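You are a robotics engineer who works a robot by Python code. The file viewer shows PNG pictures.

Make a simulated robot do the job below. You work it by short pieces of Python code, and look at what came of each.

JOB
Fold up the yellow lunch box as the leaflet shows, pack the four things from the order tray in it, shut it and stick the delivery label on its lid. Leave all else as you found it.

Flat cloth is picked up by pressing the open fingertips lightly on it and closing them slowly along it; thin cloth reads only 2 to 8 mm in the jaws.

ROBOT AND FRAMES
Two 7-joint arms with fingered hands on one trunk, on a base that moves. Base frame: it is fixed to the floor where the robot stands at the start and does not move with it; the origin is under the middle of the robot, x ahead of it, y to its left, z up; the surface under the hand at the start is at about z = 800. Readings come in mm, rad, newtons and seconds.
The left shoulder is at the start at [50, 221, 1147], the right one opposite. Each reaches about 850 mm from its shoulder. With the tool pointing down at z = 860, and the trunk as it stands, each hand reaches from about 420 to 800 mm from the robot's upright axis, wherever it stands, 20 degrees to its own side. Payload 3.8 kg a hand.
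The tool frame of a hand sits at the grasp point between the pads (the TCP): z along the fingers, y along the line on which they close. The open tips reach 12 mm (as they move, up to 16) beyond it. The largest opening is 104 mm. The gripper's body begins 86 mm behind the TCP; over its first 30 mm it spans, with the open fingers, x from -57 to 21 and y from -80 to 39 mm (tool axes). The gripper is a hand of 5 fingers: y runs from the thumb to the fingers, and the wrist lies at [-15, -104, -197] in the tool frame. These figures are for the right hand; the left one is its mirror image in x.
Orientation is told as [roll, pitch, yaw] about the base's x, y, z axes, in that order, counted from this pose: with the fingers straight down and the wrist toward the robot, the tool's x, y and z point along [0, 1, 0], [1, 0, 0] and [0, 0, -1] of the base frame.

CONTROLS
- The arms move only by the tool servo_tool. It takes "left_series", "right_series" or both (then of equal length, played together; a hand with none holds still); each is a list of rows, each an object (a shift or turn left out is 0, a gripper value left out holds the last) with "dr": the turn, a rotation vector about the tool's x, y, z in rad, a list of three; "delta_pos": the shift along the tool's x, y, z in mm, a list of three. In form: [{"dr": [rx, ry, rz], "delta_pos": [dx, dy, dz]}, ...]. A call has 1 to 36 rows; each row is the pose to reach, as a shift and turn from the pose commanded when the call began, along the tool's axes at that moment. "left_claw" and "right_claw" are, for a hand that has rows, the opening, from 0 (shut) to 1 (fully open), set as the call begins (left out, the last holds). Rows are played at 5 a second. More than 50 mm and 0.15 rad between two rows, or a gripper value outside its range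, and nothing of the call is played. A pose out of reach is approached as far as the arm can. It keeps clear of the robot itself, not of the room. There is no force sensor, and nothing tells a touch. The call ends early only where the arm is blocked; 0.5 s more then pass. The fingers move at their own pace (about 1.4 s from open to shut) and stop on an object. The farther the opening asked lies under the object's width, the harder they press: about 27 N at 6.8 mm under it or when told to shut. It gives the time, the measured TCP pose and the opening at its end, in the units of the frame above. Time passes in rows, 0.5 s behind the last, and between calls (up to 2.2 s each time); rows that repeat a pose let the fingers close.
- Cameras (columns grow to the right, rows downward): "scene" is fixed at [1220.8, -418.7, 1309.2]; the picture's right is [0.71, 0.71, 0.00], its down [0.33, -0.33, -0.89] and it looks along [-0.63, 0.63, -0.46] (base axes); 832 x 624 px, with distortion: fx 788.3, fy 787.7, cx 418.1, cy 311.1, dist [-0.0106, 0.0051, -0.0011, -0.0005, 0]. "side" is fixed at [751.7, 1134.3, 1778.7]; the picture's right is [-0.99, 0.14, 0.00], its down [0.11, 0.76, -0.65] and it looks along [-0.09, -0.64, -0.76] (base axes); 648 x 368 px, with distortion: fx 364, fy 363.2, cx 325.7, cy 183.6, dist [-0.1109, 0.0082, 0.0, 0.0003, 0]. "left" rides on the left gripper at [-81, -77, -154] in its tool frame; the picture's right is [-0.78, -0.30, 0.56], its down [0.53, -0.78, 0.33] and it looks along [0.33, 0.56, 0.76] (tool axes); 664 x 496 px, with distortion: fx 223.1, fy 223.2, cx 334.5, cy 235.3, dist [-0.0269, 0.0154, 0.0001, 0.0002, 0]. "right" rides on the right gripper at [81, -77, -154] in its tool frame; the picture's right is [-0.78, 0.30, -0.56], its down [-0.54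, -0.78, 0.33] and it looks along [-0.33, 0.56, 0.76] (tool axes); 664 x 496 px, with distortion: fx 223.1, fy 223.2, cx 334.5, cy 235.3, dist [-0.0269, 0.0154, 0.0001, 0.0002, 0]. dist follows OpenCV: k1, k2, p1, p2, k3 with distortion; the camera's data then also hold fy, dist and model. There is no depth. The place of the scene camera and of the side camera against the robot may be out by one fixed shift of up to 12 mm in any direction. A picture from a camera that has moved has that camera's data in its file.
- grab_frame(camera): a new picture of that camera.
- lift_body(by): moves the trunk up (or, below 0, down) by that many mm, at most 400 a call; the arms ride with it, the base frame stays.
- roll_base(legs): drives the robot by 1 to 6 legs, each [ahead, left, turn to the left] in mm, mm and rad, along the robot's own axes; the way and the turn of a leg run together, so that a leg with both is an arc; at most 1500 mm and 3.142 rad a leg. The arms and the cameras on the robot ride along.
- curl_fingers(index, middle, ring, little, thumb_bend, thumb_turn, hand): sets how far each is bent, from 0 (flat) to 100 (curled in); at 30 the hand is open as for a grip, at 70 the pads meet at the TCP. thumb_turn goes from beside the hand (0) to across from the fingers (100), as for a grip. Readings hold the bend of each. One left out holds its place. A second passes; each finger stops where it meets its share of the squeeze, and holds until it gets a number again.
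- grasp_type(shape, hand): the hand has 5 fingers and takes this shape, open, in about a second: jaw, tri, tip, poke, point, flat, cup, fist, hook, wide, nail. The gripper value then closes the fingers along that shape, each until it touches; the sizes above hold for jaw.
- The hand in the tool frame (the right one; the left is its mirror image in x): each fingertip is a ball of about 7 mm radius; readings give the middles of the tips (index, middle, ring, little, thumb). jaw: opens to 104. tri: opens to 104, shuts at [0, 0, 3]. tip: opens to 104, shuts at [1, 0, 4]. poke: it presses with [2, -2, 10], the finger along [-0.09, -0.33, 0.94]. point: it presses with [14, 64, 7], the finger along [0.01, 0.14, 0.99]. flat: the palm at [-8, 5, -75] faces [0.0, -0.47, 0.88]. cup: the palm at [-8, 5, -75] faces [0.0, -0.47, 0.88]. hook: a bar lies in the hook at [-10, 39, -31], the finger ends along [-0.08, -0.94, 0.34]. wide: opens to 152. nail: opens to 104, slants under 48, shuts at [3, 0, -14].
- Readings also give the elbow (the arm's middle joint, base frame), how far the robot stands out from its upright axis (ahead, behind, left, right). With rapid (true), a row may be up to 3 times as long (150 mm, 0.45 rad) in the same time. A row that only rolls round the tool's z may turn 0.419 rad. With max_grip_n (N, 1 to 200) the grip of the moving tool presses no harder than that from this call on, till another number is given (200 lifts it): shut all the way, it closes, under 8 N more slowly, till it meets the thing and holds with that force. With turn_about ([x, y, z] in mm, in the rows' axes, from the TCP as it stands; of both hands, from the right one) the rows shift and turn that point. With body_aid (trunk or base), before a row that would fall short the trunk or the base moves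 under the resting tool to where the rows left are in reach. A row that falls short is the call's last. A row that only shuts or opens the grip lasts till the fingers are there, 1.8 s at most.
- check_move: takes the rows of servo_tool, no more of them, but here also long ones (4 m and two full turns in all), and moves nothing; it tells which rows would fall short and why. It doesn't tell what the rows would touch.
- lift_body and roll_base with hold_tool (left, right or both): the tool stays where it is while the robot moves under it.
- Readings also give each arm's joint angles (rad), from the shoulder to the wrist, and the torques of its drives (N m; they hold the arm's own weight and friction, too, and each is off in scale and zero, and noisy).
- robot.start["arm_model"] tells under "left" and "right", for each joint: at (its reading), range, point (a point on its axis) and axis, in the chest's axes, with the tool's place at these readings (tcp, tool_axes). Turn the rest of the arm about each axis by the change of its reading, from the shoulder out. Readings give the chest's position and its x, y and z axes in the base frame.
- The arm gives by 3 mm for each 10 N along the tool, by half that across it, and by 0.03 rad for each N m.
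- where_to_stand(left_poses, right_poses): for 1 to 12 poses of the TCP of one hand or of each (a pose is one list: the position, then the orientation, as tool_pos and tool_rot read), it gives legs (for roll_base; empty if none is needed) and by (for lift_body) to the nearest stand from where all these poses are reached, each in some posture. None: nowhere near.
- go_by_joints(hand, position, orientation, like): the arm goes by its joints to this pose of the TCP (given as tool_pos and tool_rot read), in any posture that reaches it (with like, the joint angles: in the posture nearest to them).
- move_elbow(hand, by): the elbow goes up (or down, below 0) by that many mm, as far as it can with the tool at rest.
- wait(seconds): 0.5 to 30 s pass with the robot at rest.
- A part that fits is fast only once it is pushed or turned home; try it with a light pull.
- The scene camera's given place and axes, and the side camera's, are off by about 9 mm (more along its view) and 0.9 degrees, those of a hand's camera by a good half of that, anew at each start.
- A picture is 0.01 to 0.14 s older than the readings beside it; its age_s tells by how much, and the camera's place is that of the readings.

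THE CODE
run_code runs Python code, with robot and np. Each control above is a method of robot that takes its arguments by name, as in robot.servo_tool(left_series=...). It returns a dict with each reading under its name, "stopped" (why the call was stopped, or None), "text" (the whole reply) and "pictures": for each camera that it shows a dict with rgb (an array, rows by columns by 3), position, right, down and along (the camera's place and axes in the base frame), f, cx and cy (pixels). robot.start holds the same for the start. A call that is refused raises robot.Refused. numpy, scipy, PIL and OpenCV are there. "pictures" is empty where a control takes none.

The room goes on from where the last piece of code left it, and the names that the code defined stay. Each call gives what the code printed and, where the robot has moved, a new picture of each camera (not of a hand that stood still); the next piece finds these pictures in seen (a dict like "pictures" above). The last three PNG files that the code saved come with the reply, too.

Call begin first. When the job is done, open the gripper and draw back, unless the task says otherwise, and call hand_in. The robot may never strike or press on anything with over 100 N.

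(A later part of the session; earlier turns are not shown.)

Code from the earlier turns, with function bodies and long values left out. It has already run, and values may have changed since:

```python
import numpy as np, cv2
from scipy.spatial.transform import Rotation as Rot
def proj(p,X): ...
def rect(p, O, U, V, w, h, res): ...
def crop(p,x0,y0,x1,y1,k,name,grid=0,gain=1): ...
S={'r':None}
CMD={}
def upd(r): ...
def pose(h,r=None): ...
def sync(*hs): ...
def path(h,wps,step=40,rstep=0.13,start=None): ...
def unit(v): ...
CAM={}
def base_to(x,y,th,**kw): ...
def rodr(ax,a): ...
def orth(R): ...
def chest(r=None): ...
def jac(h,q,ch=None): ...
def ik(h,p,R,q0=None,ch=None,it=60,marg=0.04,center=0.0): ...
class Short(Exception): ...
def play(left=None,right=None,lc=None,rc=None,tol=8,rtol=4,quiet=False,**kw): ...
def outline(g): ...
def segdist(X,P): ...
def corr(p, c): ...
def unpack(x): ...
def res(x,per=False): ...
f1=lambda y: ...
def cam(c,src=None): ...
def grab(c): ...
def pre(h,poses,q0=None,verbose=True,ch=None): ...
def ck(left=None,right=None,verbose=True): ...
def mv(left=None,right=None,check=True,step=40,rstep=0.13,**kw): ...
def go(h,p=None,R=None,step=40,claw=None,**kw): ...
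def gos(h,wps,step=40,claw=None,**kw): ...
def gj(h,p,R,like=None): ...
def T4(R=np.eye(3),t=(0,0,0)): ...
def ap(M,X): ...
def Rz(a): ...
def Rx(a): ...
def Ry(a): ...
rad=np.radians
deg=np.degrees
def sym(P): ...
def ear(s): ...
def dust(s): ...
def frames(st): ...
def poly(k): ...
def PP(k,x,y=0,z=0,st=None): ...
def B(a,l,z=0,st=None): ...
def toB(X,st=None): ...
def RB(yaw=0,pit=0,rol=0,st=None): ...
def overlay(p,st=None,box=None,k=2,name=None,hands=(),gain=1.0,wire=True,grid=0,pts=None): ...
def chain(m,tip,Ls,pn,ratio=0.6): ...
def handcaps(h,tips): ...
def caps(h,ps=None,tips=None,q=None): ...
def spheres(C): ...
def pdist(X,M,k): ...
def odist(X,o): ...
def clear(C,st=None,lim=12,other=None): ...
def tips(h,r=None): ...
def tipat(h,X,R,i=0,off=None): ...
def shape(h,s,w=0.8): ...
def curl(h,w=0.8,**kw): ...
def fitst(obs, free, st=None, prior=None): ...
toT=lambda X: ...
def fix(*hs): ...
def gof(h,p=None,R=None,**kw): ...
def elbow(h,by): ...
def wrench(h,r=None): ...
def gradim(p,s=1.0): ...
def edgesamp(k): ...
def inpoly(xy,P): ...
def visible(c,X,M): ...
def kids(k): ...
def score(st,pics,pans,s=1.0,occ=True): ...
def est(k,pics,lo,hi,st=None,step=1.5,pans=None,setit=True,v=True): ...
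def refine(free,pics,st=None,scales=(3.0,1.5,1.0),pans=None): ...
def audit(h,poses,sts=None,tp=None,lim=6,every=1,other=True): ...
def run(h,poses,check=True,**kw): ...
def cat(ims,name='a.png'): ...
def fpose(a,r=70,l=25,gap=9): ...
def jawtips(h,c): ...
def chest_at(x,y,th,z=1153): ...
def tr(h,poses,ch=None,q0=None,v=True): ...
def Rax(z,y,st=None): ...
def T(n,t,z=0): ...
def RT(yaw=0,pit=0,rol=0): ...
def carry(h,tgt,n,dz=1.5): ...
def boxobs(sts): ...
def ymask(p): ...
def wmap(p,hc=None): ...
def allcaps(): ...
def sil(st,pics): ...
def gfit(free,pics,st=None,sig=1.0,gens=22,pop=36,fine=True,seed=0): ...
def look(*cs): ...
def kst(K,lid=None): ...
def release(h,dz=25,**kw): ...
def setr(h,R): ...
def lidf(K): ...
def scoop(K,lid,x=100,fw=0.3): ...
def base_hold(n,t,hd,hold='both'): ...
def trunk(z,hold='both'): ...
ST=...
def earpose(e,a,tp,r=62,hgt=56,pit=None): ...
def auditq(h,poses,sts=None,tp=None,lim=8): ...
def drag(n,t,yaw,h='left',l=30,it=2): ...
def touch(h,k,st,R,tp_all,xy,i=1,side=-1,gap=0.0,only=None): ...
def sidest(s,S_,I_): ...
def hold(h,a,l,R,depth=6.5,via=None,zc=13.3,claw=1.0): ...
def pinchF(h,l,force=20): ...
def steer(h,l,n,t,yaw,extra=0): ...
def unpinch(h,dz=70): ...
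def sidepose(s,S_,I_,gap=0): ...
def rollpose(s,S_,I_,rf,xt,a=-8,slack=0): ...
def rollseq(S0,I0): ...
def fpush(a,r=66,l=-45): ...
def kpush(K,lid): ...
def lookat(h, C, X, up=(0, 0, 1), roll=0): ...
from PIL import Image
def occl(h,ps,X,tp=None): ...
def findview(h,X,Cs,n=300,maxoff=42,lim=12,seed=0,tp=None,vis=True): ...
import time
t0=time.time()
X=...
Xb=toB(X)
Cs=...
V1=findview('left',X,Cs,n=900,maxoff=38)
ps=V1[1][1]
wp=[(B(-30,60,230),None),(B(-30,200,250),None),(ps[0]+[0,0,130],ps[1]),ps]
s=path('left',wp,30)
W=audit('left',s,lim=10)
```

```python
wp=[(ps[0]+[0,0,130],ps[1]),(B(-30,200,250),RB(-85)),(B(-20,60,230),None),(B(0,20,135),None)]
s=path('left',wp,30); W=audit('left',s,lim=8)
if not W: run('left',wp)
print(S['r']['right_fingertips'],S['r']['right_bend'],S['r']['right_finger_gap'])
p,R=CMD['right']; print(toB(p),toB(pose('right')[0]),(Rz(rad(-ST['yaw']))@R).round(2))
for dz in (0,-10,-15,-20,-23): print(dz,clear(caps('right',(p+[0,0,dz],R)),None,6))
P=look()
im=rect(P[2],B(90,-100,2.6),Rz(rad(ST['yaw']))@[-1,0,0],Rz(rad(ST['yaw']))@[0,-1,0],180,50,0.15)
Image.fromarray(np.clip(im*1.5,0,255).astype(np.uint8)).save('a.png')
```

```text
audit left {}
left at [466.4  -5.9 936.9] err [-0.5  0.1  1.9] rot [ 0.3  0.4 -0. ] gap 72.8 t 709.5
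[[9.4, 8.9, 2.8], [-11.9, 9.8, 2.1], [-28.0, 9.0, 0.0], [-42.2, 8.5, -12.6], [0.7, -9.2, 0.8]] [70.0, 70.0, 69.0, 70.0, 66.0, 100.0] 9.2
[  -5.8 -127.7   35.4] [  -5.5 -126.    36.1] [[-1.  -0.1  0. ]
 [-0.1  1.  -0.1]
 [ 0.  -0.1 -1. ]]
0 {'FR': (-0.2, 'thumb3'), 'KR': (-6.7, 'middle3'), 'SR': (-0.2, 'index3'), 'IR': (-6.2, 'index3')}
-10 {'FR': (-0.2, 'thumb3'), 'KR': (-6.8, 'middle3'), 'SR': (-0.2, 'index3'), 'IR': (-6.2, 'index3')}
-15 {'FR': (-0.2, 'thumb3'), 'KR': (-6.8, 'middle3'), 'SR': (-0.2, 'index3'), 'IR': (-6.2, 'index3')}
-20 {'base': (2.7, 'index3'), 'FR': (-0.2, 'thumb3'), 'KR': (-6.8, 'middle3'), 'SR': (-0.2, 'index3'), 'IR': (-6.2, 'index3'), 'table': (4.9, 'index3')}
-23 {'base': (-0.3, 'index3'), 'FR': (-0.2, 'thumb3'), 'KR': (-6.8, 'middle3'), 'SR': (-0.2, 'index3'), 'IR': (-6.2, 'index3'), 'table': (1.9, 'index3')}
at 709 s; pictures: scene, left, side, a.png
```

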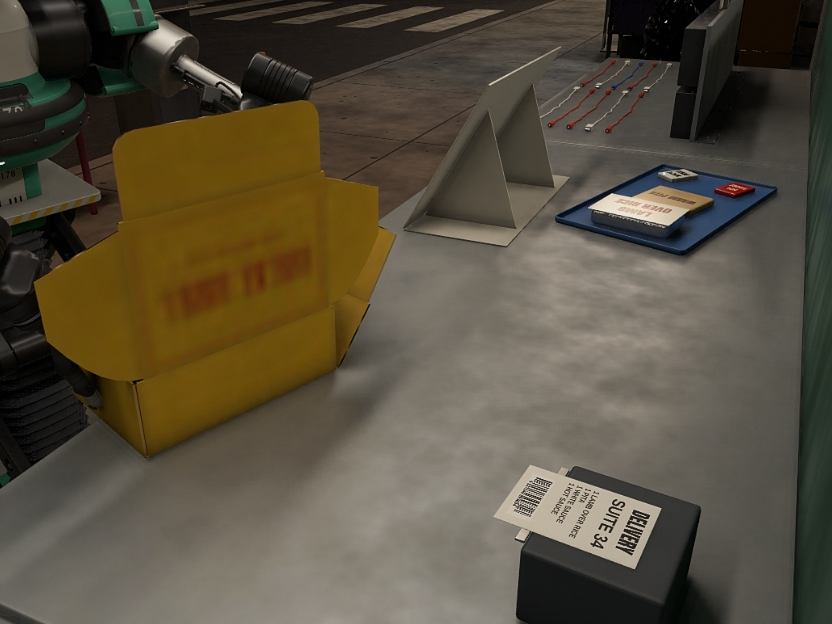

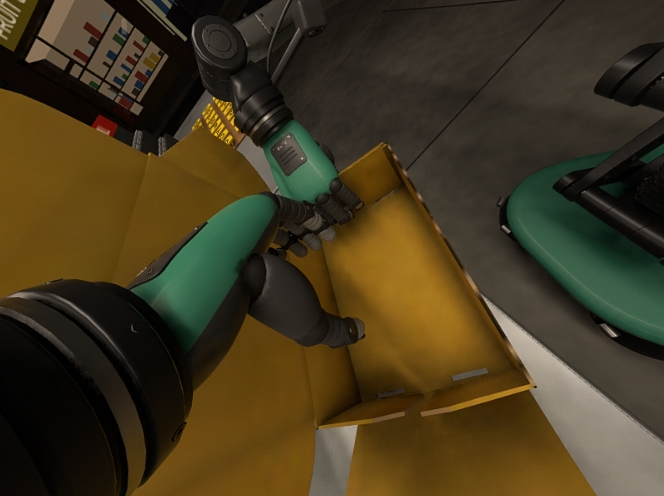

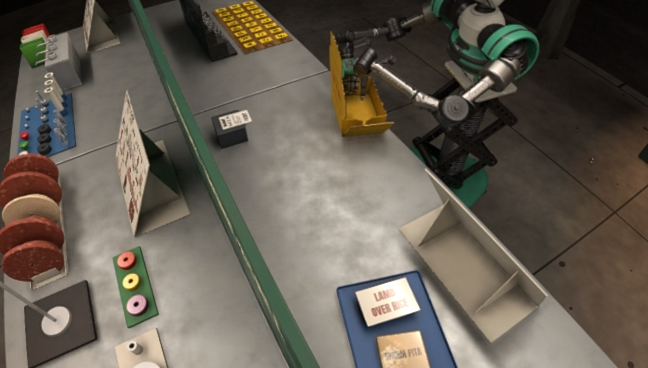

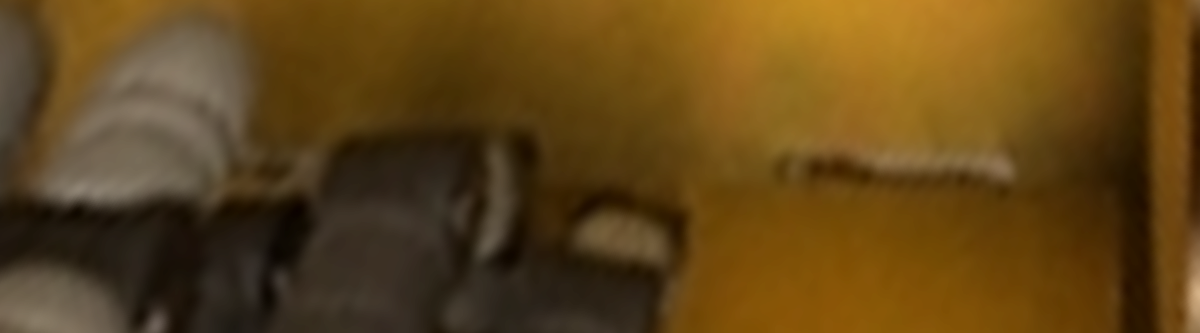

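```python
def rd(h='right'):
    r=S['r']; print(h,'cmd',toB(CMD[h][0]),'at',toB(pose(h)[0]),'gap',r[h+'_finger_gap'],'bend',r[h+'_bend'],'tips l',toB(tips(h))[:,1],'z',toB(tips(h))[:,2])
R=RB(90); p=B(-8,-124.5,35)
play(right=path('right',[(p,R)])+[(p,R)]*2,rc=0.13); rd()
for z in (28,23,19):
    go('right',B(-8,-124.5,z),step=4,quiet=True); rd()
play(right=[CMD['right']]*4,rc=0.0); rd()
def slotpic(p,name=None):
    im=rect(p,B(90,-100,2.6),Rz(rad(ST['yaw']))@[-1,0,0],Rz(rad(ST['yaw']))@[0,-1,0],180,50,0.15)
    im=Image.fromarray(np.clip(im*1.5,0,255).astype(np.uint8))
    if name: im.save(name)
    return im
slotpic(grab('left'),'a.png')
```

```text
right at [ 459.9 -148.9  835.9] err [0.9 1.6 0.9] rot [ 0.2 -0.1  0. ] gap 14.6 t 710.5
right cmd [  -8.  -124.5   35. ] at [  -7.1 -122.9   35.9] gap 14.6 bend [67.0, 67.0, 67.0, 69.0, 65.0, 100.0] tips l [-110.8 -111.2 -111.2 -112.  -136.1] z [32.5 32.9 36.5 49.3 33.9]
right cmd [  -8.  -124.5   28. ] at [  -6.8 -122.9   29.6] gap 16.6 bend [66.0, 66.0, 66.0, 68.0, 64.0, 100.0] tips l [-109.8 -109.2 -111.2 -109.7 -136.6] z [26.3 26.7 30.2 42.8 28. ]
right cmd [  -8.  -124.5   23. ] at [  -7.3 -122.4   24.5] gap 10.5 bend [66.0, 67.0, 67.0, 69.0, 66.0, 100.0] tips l [-110.6 -111.  -110.4 -112.3 -134.2] z [20.6 20.8 24.3 35.9 22.8]
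right cmd [  -8.  -124.5   19. ] at [  -6.7 -124.2   21. ] gap 9.1 bend [66.0, 66.0, 67.0, 70.0, 67.0, 100.0] tips l [-112.4 -112.6 -112.3 -114.9 -136.2] z [17.1 17.3 20.9 32.9 17.9]
right at [ 460.4 -150.1  820.6] err [1.4 0.4 1.6] rot [0.3 0.1 0.1] gap 6.1 t 714.4
right cmd [  -8.  -124.5   19. ] at [  -6.6 -124.1   20.6] gap 6.1 bend [68.0, 69.0, 70.0, 71.0, 68.0, 100.0] tips l [-113.1 -115.2 -115.4 -117.2 -132.1] z [18.1 17.5 21.1 34.1 18.5]
at 714 s; pictures: scene, right, side, a.png
```

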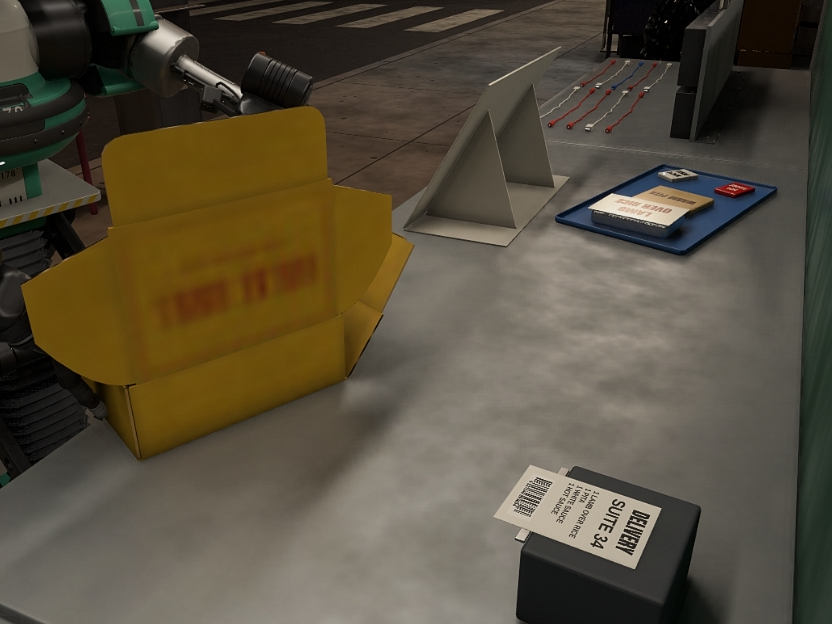

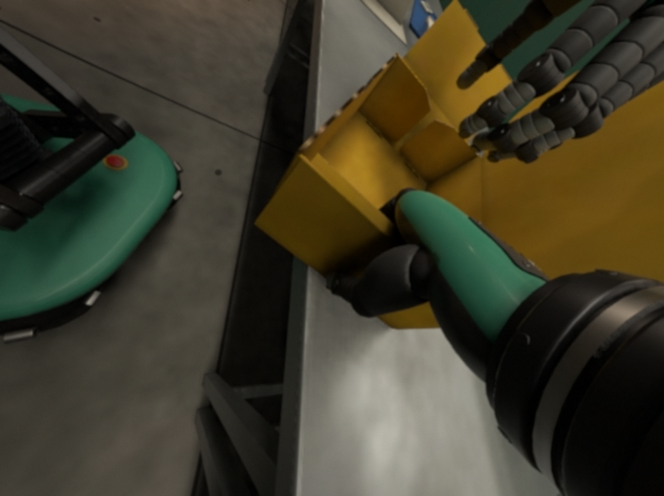

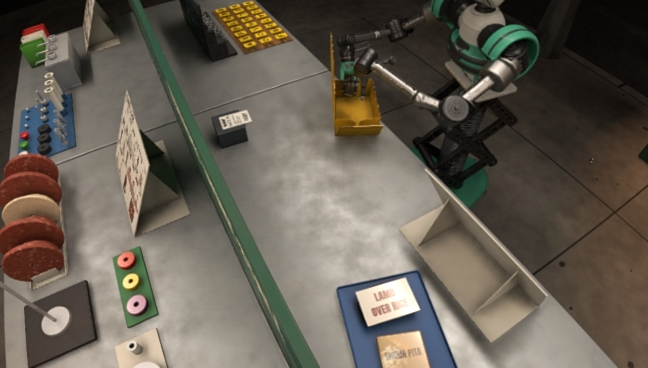

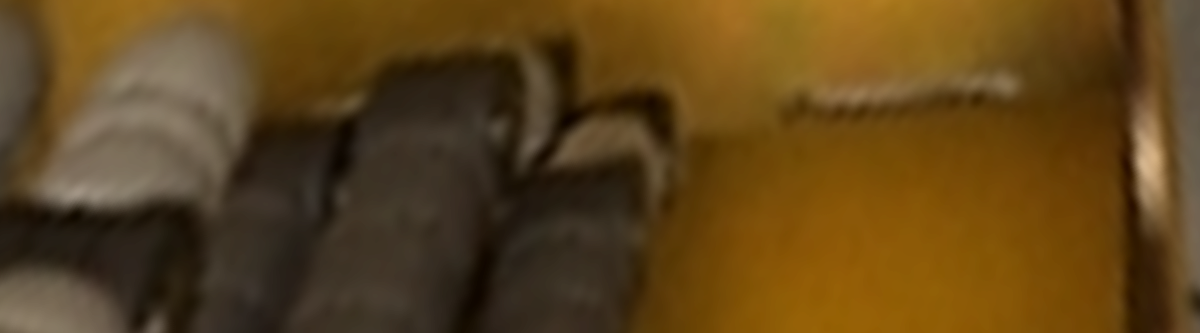

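```python
P=look(); gfit(['x','y','yaw'],P,sig=1.0,gens=12,fine=False); refine(['x','y','yaw','F','K','lid','SL','DR'],P,scales=(1.5,1.0))
p,R=CMD['right']
for dz in (3,6):
    go('right',p-[0,0,dz],step=3,quiet=True); rd()
im1=slotpic(grab('left'))
play(right=[CMD['right']]*4,rc=0.3); rd()
pl=grab('left'); im2=slotpic(pl)
o=Image.new('RGB',(1200,666)); o.paste(im1,(0,0)); o.paste(im2,(0,333)); o.save('a.png')
```

```text
gfit {'x': 477.6, 'y': -29.6, 'yaw': -8.1}
fit {'x': 478.6, 'y': -25.6, 'yaw': -5.8, 'F': 88.8, 'K': 89.8, 'lid': -0.6, 'SL': 51.8, 'DR': 2.4} score 607
right cmd [  -6.8 -126.3   16. ] at [  -8.  -125.9   19.4] gap 6.0 bend [68.0, 69.0, 70.0, 71.0, 68.0, 100.0] tips l [-115.  -115.8 -115.1 -114.6 -133.8] z [16.9 16.4 20.6 33.  17.3]
right cmd [  -6.8 -126.3   13. ] at [  -7.9 -125.8   19.2] gap 6.0 bend [68.0, 69.0, 70.0, 71.0, 68.0, 100.0] tips l [-114.9 -115.7 -115.  -115.3 -133.7] z [16.7 16.2 20.4 32.1 17.1]
right at [ 459.7 -149.6  816.7] err [0.7 0.9 3.7] rot [ 0.3 -0.1  0.1] gap 29.6 t 717.6
right cmd [  -6.8 -126.3   13. ] at [  -6.2 -125.3   16.7] gap 29.6 bend [58.0, 58.0, 58.0, 58.0, 58.0, 100.0] tips l [-103.7 -101.2  -99.4  -95.3 -148.7] z [12.5 12.7 17.  28.8 12.7]
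at 718 s; pictures: scene, right, side, a.png
```

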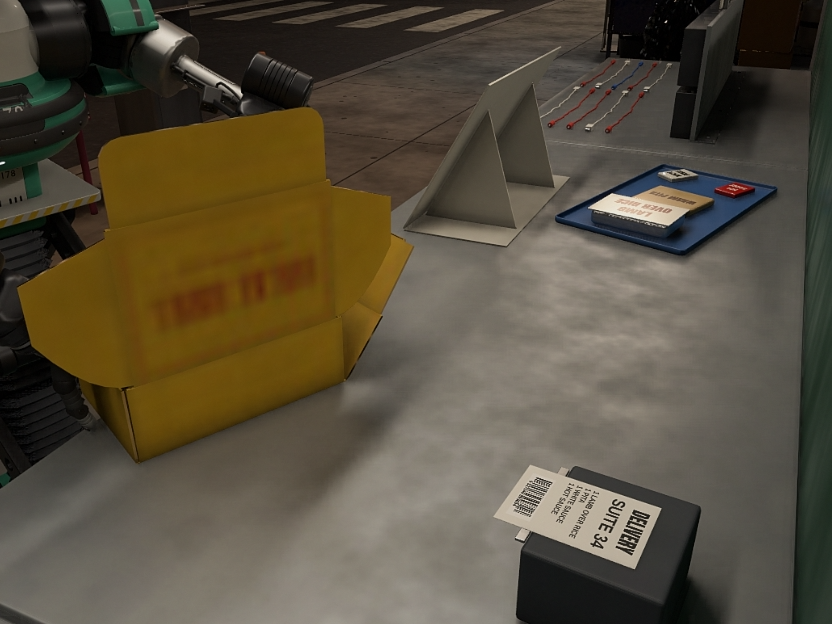

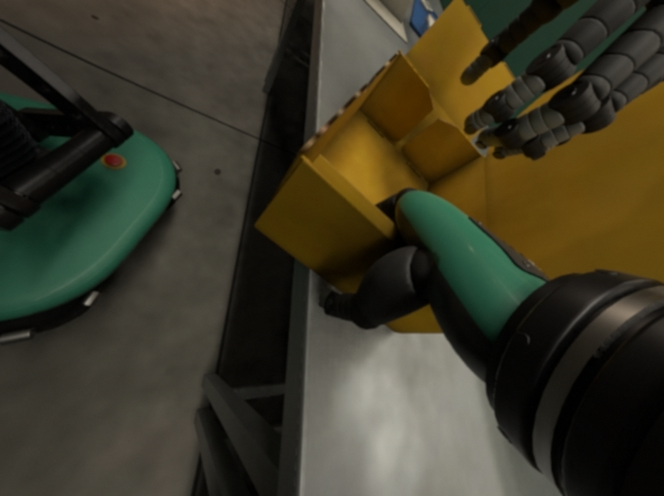

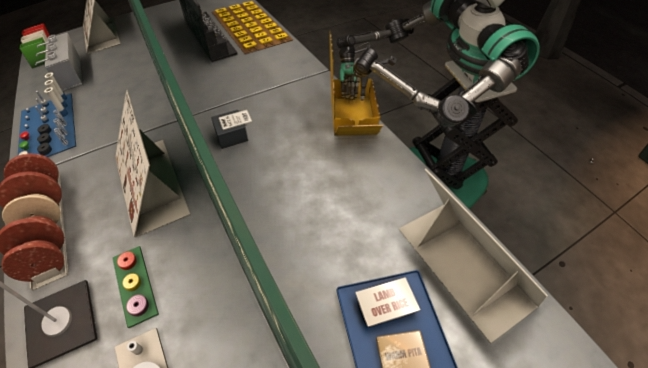

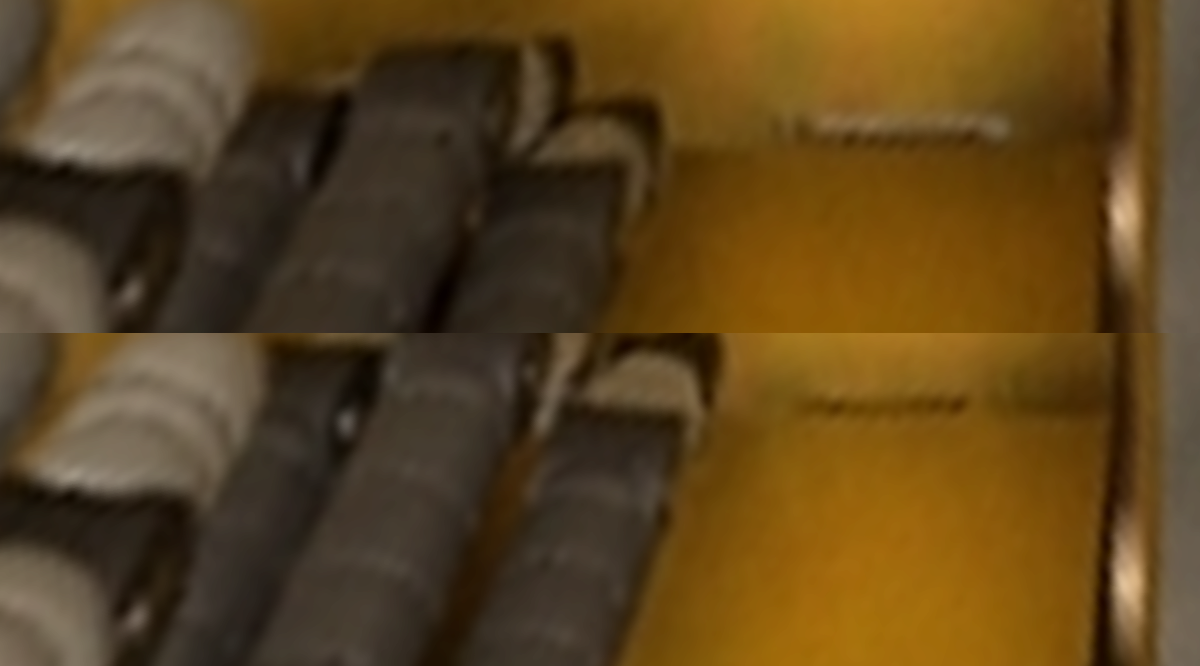

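```python
p,R=CMD['right']
play(right=[(p+[0,0,5],R)]*5,rc=0.0); rd()
P=look(); refine(['x','y','yaw','F','K','lid','SL','DR'],P,scales=(2.0,1.0))
X=B(-81,-124,88)
Cs=[B(a,l,z) for a in (-135,-150) for l in (-125,-115) for z in (100,110)]
V1=findview('left',X,Cs,n=1200,maxoff=42,lim=14)
X2=B(-48,-121,0)
Cs=[B(a,l,z) for a in (-110,-130) for l in (-120,-100,-80) for z in (-45,-60)]
V2=findview('left',X2,Cs,n=1500,maxoff=44,lim=14)
```

```text
right at [ 460.  -149.6  819.3] err [1.  0.9 1.3] rot [ 0.1  0.  -0. ] gap 13.3 t 719.1
right cmd [  -6.8 -126.3   18. ] at [  -5.9 -125.3   19.3] gap 13.3 bend [67.0, 67.0, 67.0, 68.0, 67.0, 100.0] tips l [-112.7 -112.9 -111.1 -108.6 -131.7] z [16.1 16.3 18.5 31.  19.3]
fit {'x': 476.1, 'y': -22.6, 'yaw': -4.7, 'F': 89.2, 'K': 89.2, 'lid': 1.6, 'SL': 51.4, 'DR': 0.4} score 589
82 C [-135. -125.  110.] tcp [ -20.7 -219.6  -11.7] off 41 q [ 1.3 -0.2 -1.8  1.3  0.6 -1.3 -1.6]
87 C [-135. -115.  110.] tcp [ -19.5 -246.2   30.7] off 35 q [ 1.3 -0.1 -1.8  1.5  0.3 -1.1 -1.6]
90 C [-135. -115.  110.] tcp [  -9.1 -246.4   49.2] off 32 q [ 1.3 -0.1 -1.8  1.5  0.2 -1.1 -1.4]
90 C [-135. -115.  110.] tcp [  -0.7 -241.7   57.5] off 29 q [ 1.4 -0.1 -1.8  1.5  0.2 -1.1 -1.4]
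97 C [-150. -115.  110.] tcp [ -30.6 -223.7    6.2] off 39 q [ 1.3 -0.1 -1.8  1.5  0.5 -1.2 -1.5]
at 719 s; pictures: scene, right, side
```

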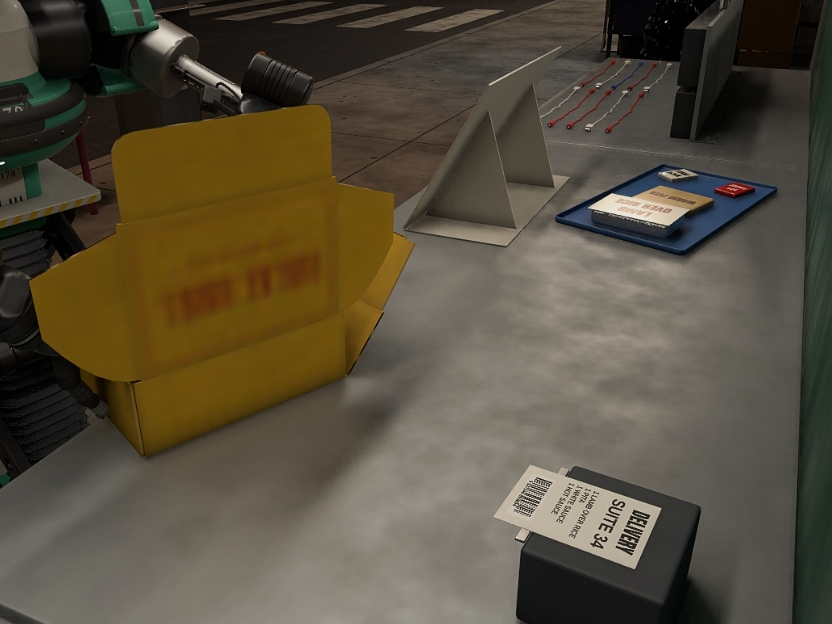

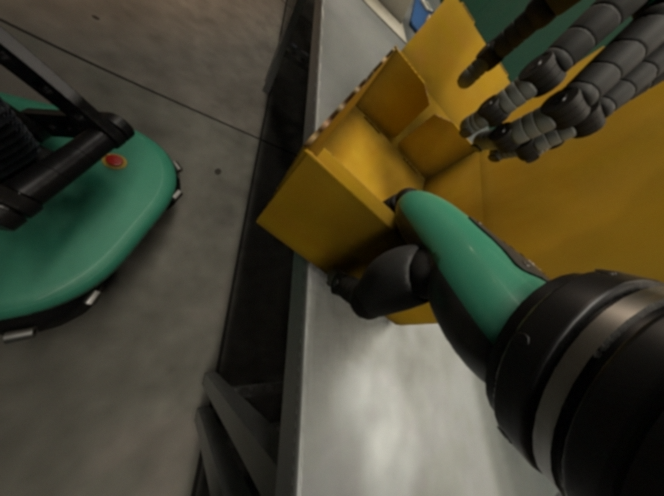

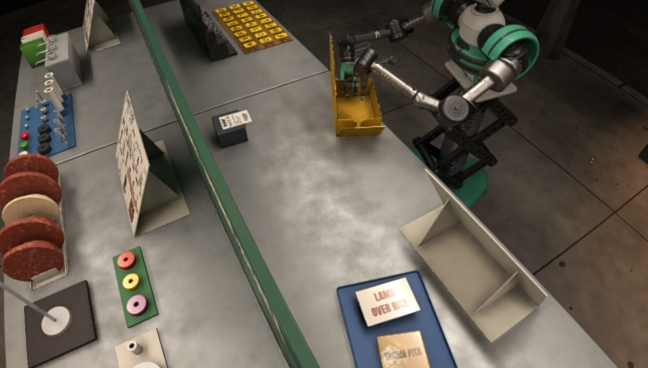

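```python
P=look()
uv=proj(P[3],B(-75,-124,88)).astype(int); print(uv)
bx=[uv[0]-45,uv[1]-40,uv[0]+75,uv[1]+80]
a=overlay(P[3],ST,bx,7,wire=False,gain=1.6); b=overlay(P[3],ST,bx,7,wire=True,gain=1.6)
cat([a,b])
uv=proj(P[2],B(-55,-124,40)).astype(int)
crop(P[2],uv[0]-50,uv[1]-50,uv[0]+50,uv[1]+50,9,'b.png',gain=1.5)
```

```text
[318 168]
at 719 s; pictures: a.png, b.png
```

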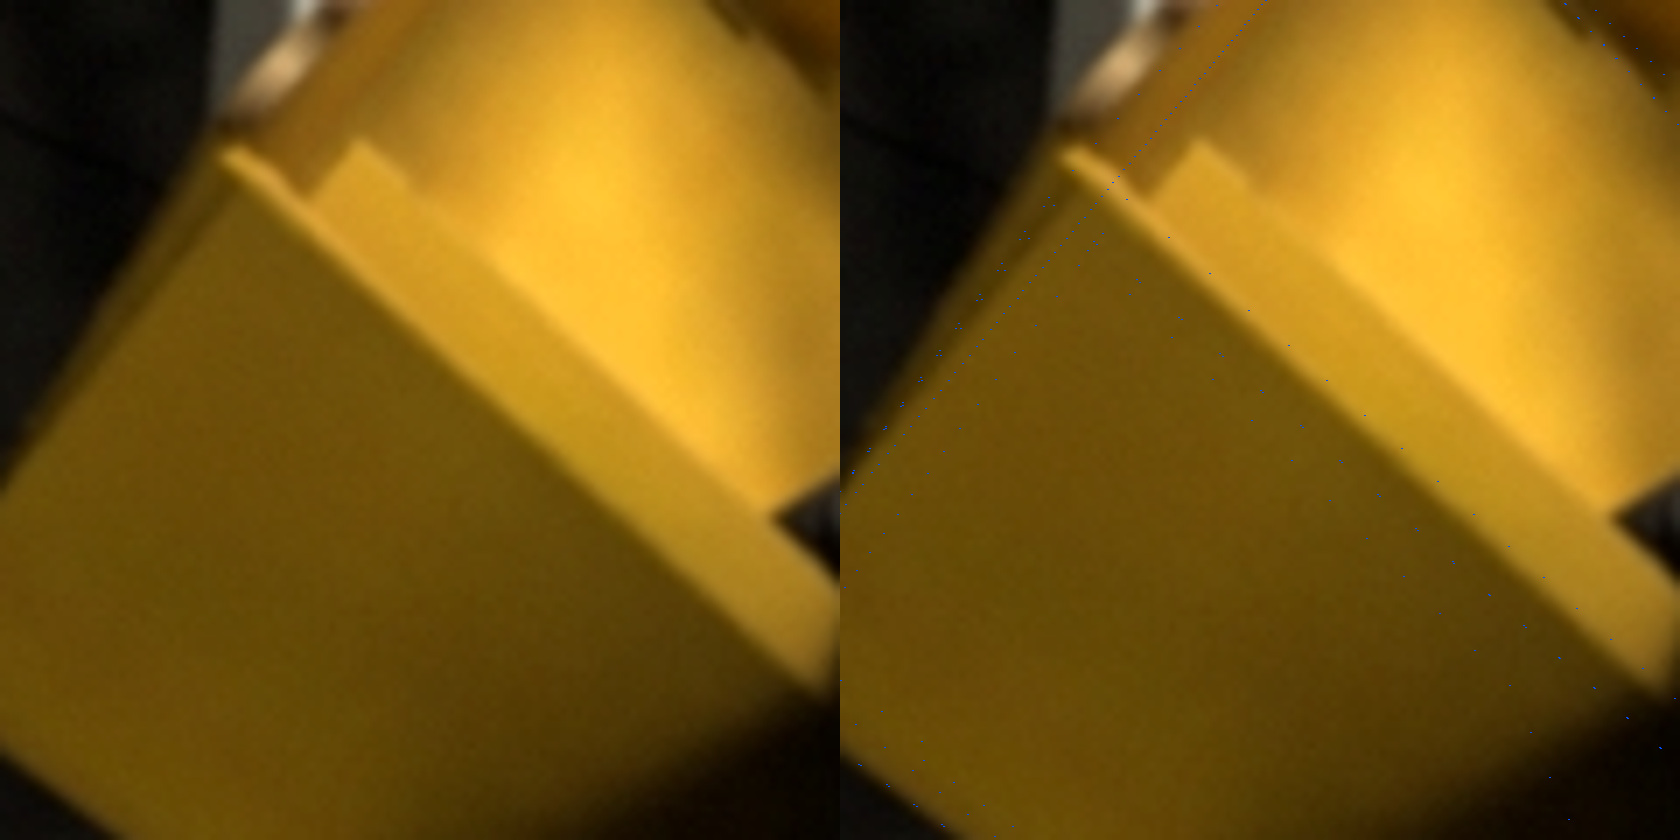

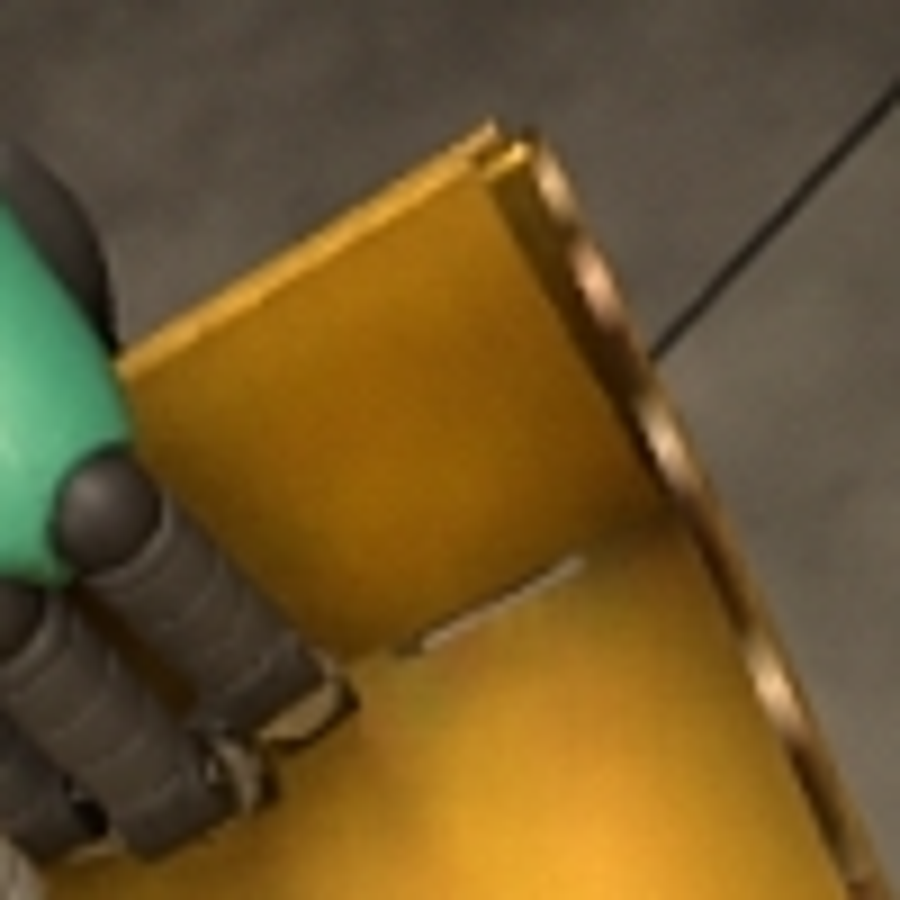

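```python
def stT(st): return T4(Rz(rad(st['yaw'])),(st['x'],st['y'],0))
def slide(hs,x,y,yaw,n=10,dz=0):
    st0=dict(ST); ser={}
    for h in hs:
        p,R=CMD[h]; s=[]
        for k in range(1,n+1):
            f=k/n; st=dict(x=st0['x']+(x-st0['x'])*f,y=st0['y']+(y-st0['y'])*f,yaw=st0['yaw']+(yaw-st0['yaw'])*f)
            M=stT(st)@np.linalg.inv(stT(st0)); s.append((ap(M,p)+[0,0,dz if k<n else 0],M[:3,:3]@R))
        ser[h]=s
    if not ck(**ser): raise Short('no reach')
    play(**ser); ST.update(x=x,y=y,yaw=yaw)
r=S['r']; print({k:r[k] for k in r if 'base' in k or 'chest' in k})
print(toT(B(0,0,0)))
c=T(455,-185,0)
slide(['left','right'],c[0],c[1],6.0,n=10)
P=look(); gfit(['x','y','yaw'],P,sig=1.0,gens=12,fine=False); refine(['x','y','yaw','F','K','lid','SL','DR'],P,scales=(1.5,1.0)); rd()
```

```text
{'chest position': [-45.6, -71.1, 1149.2], 'chest axes': [[0.9842, 0.1022, -0.1444], [-0.1033, 0.9946, 0.0], [0.1436, 0.0149, 0.9895]]}
[ 435.7 -193.2  800. ]
left at [480.2   7.2 935.8] err [1.2 0.5 0.8] rot [-0.1  0.2 -0.2] gap 72.8 t 721.6
right at [ 498.8 -136.2  818. ] err [0.9 0.6 0. ] rot [0.1 0.1 0. ] gap 10.9 t 721.6
gfit {'x': 499.7, 'y': -9.5, 'yaw': 2.6}
fit {'x': 498.2, 'y': -7.5, 'yaw': 2.9, 'F': 88.8, 'K': 88.8, 'lid': 2.2, 'SL': 51.0, 'DR': 0.4} score 546
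right cmd [  -6.8 -129.1   18. ] at [  -5.9 -128.6   18. ] gap 10.9 bend [67.0, 69.0, 70.0, 69.0, 67.0, 100.0] tips l [-116.6 -117.  -115.7 -111.9 -135.5] z [14.7 15.8 18.  30.2 17. ]
at 722 s; pictures: scene, right, left, side
```

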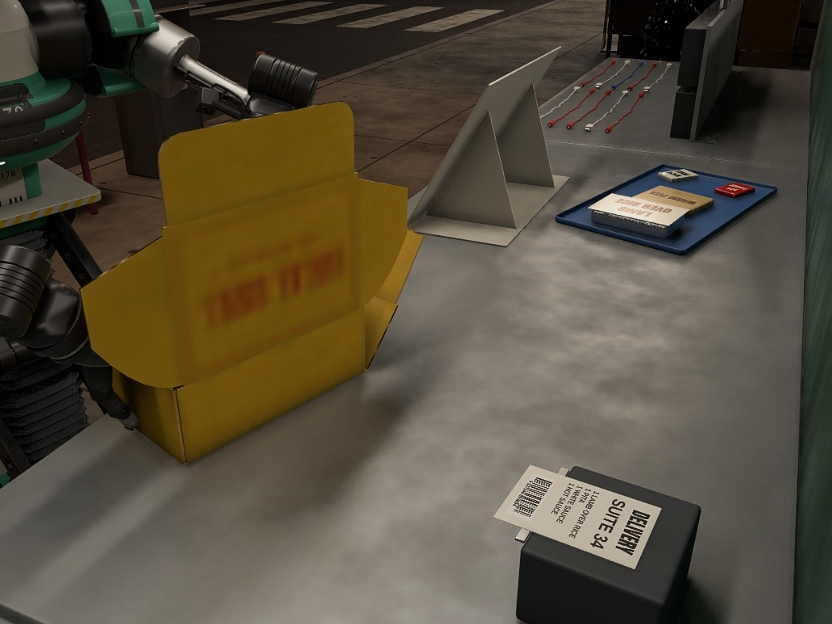

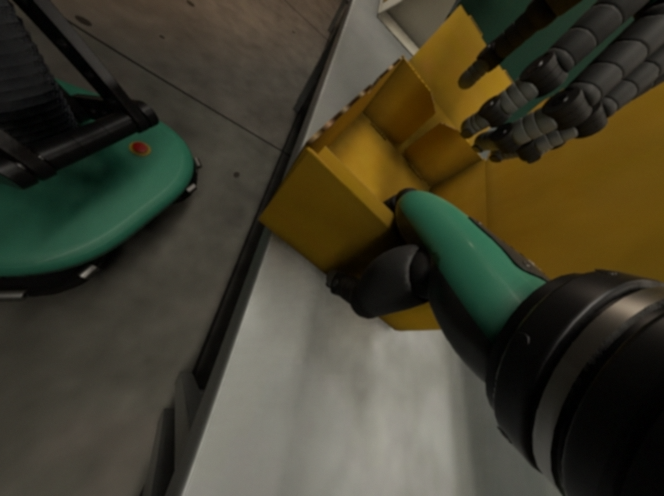

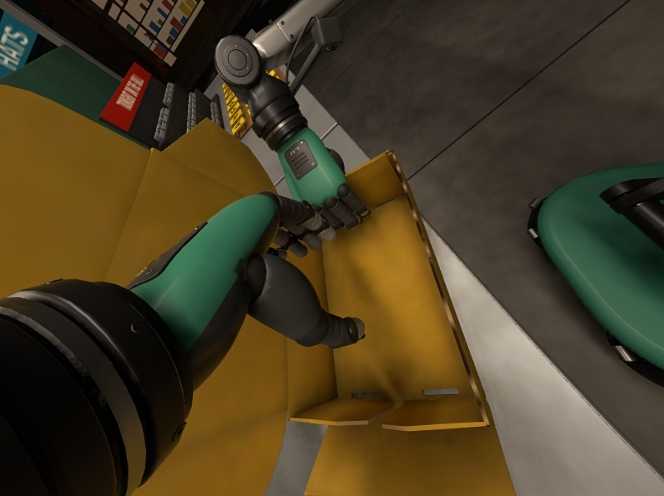

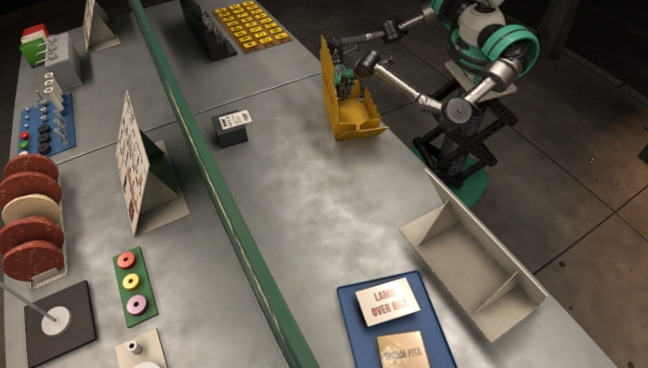

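```python
import dis
def basepose():
    c,R=chest(); y=R[:,1]; th=np.arctan2(-y[0],y[1]); return c,th
print(S['r']['text'][-900:])
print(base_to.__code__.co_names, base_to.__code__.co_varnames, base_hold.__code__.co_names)
print([k for k in S['r'].keys()])
```

```text
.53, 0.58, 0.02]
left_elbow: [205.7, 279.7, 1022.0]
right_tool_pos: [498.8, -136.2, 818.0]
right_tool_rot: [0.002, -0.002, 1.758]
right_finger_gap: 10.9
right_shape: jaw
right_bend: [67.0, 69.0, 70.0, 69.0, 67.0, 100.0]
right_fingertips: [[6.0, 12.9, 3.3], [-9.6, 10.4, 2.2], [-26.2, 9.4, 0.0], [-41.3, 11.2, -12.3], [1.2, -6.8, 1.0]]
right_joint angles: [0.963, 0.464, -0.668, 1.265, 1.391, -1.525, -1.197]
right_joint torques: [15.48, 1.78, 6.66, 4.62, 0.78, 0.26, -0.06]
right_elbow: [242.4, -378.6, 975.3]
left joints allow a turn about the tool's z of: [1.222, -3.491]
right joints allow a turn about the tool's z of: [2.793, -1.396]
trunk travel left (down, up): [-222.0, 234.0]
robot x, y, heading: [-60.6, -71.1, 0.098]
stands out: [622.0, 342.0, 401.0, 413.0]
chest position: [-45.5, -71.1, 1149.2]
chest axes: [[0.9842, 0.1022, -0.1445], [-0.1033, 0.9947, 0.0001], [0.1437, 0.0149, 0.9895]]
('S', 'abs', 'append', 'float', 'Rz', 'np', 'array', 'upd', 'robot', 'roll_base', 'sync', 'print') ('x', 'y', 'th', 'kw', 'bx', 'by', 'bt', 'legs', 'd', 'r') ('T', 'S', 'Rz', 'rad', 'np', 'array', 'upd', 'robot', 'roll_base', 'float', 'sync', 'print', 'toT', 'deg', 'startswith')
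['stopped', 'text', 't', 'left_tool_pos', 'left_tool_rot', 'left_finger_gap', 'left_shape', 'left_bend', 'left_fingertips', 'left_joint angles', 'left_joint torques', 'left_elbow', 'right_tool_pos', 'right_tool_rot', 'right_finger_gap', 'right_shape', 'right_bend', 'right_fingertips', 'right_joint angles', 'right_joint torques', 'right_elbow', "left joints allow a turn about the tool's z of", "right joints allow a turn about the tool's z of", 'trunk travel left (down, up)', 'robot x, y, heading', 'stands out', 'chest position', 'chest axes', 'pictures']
at 722 s; pictures: none, as the robot has not moved
```

```python
def ridebox(legs,h='right'):
    p0,Ra=pose(h); r=upd(robot.roll_base(legs=legs)); sync(); p1,Rb=pose(h)
    dy=np.arctan2((Rb@Ra.T)[1,0],(Rb@Ra.T)[0,0]); c=p1+Rz(dy)@(B(0,0,0)-p0)
    ST.update(x=float(c[0]),y=float(c[1]),yaw=ST['yaw']+deg(dy)); print('base',r['robot x, y, heading'],'box',toT(B(0,0,0)),ST['yaw'],r['stopped'])
p,R=CMD['right']; go('right',p+[0,0,1.5],quiet=True)
ridebox([[5,-88,0.16]]); ridebox([[5,-88,0.16]])
P=look(); gfit(['x','y','yaw'],P,sig=1.0,gens=12,fine=False); refine(['x','y','yaw','F','K','lid','SL','DR'],P,scales=(1.5,1.0)); rd(); print(toT(B(0,0,0)),toT(B(-84,-127,0)),toT(B(-84,127,0)))
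```

```text
base [-37.7, -157.8, 0.262] box [ 465.  -188.3  800. ] 12.067332660476632 None
base [-3.6, -242.2, 0.421] box [ 469.  -185.9  800. ] 21.234620717221127 None
gfit {'x': 506.9, 'y': -11.5, 'yaw': 22.3}
fit {'x': 501.4, 'y': -5.5, 'yaw': 23.9, 'F': 88.8, 'K': 88.5, 'lid': 1.0, 'SL': 50.6, 'DR': 4.0} score 491
right cmd [  -7.7 -127.8   19.4] at [  -7.7 -127.8   19.4] gap 10.3 bend [68.0, 69.0, 69.0, 69.0, 68.0, 100.0] tips l [-117.  -117.2 -116.1 -112.9 -135.5] z [16.5 17.5 19.4 31.7 19. ]
[ 465.5 -186.4  800. ] [ 387.7 -317.3  800. ] [375.5 -63.6 800. ]
at 725 s; pictures: scene, right, left, side
```

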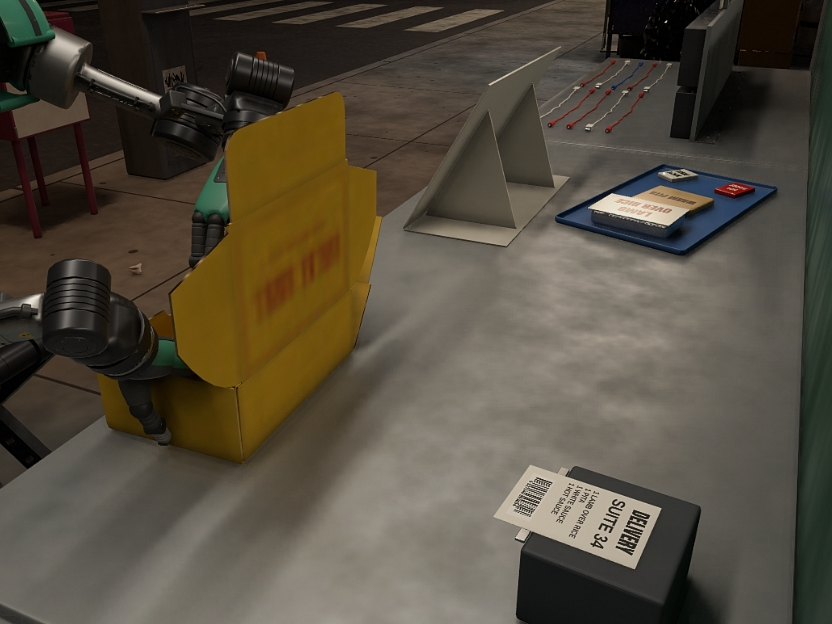

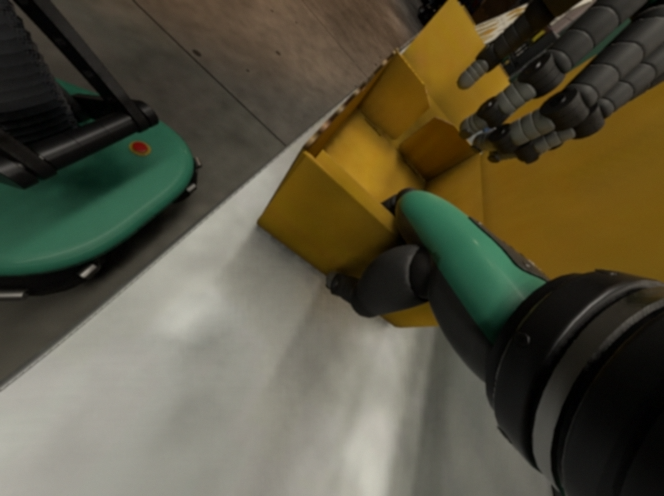

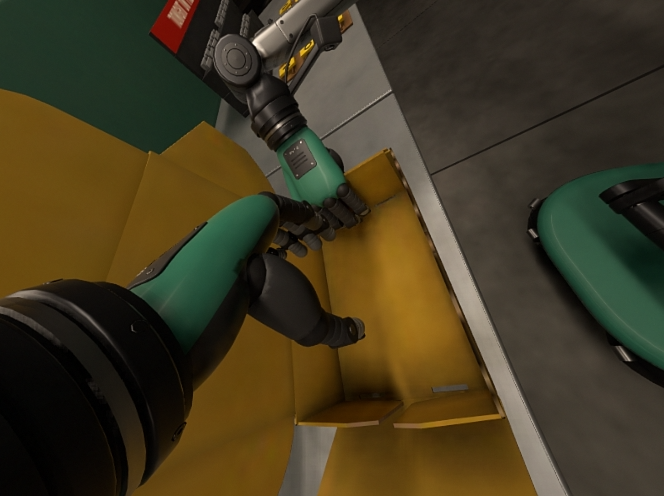

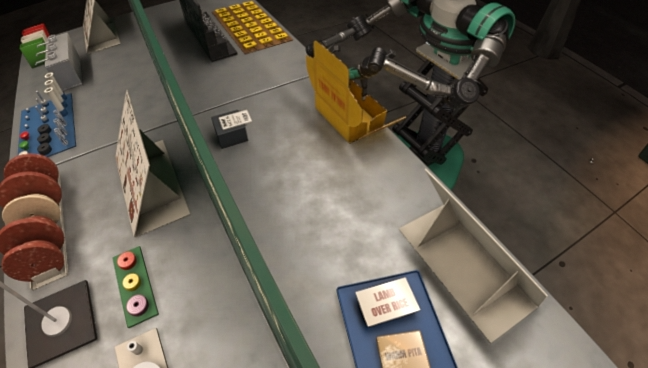

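```python
def tq(h,n=3):
    return np.mean([np.array(upd(robot.wait(seconds=0.5))[h+'_joint torques']) for _ in range(n)],0)
def force(h,t0,t1=None):
    t1=np.array(S['r'][h+'_joint torques']) if t1 is None else t1
    J,_,_=jac(h,S['r'][h+'_joint angles']); J=J.copy(); J[:3]/=1000
    A=J.T; W=np.diag([1,1,1,12,12,12.]); f=np.linalg.solve(A.T@A+0.0005*W@W,A.T@(t1-t0)); return (f[:3]@Rz(rad(ST['yaw']))).round(1)
def spinepic(p=None,k=5):
    p=p or grab('right'); uv=proj(p,B(-75,-124,88)).astype(int)
    return crop(p,uv[0]-30,uv[1]-30,uv[0]+50,uv[1]+50,k,None,gain=1.5)
p,R=CMD['right']; t0=np.array(S['r']['right_joint torques']); ims=[spinepic()]; sl=[slotpic(grab('left'))]
for dz in (4,8,12,15):
    play(right=[(p-[0,0,dz],R)]*2,tol=20,quiet=True); rd(); print('F',force('right',t0))
    if dz>4: ims.append(spinepic())
sl.append(slotpic(grab('left')))
cat(ims)
o=Image.new('RGB',(1200,666)); o.paste(sl[0],(0,0)); o.paste(sl[1],(0,333)); o.save('b.png')
```

```text
right cmd [  -7.7 -127.8   15.4] at [  -8.  -127.2   16.8] gap 10.3 bend [68.0, 70.0, 69.0, 69.0, 68.0, 100.0] tips l [-116.4 -116.6 -115.5 -112.3 -136. ] z [13.9 14.9 16.8 29.1 15.1]
F [-0.5  1.  -0.5]
right cmd [  -7.7 -127.8   11.4] at [  -7.8 -126.6   15.1] gap 10.7 bend [69.0, 70.0, 70.0, 69.0, 67.0, 100.0] tips l [-115.8 -116.1 -115.  -111.9 -134.5] z [12.2 13.2 16.6 27.5 13.5]
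F [ 5.1  3.3 -6.2]
right cmd [  -7.7 -127.8    7.4] at [  -7.4 -126.4   14.7] gap 11.0 bend [69.0, 70.0, 70.0, 69.0, 67.0, 100.0] tips l [-115.5 -116.5 -114.7 -111.6 -133.9] z [11.8 14.2 16.3 27.2 13.4]
F [  3.6   3.8 -11.8]
right cmd [  -7.7 -127.8    4.4] at [  -7.3 -126.    14.9] gap 11.2 bend [69.0, 70.0, 70.0, 69.0, 67.0, 100.0] tips l [-115.2 -116.8 -114.3 -111.1 -133.6] z [12.  13.3 16.5 27.5 13.6]
F [  3.6   3.  -16.5]
at 727 s; pictures: scene, right, side, a.png, b.png
```

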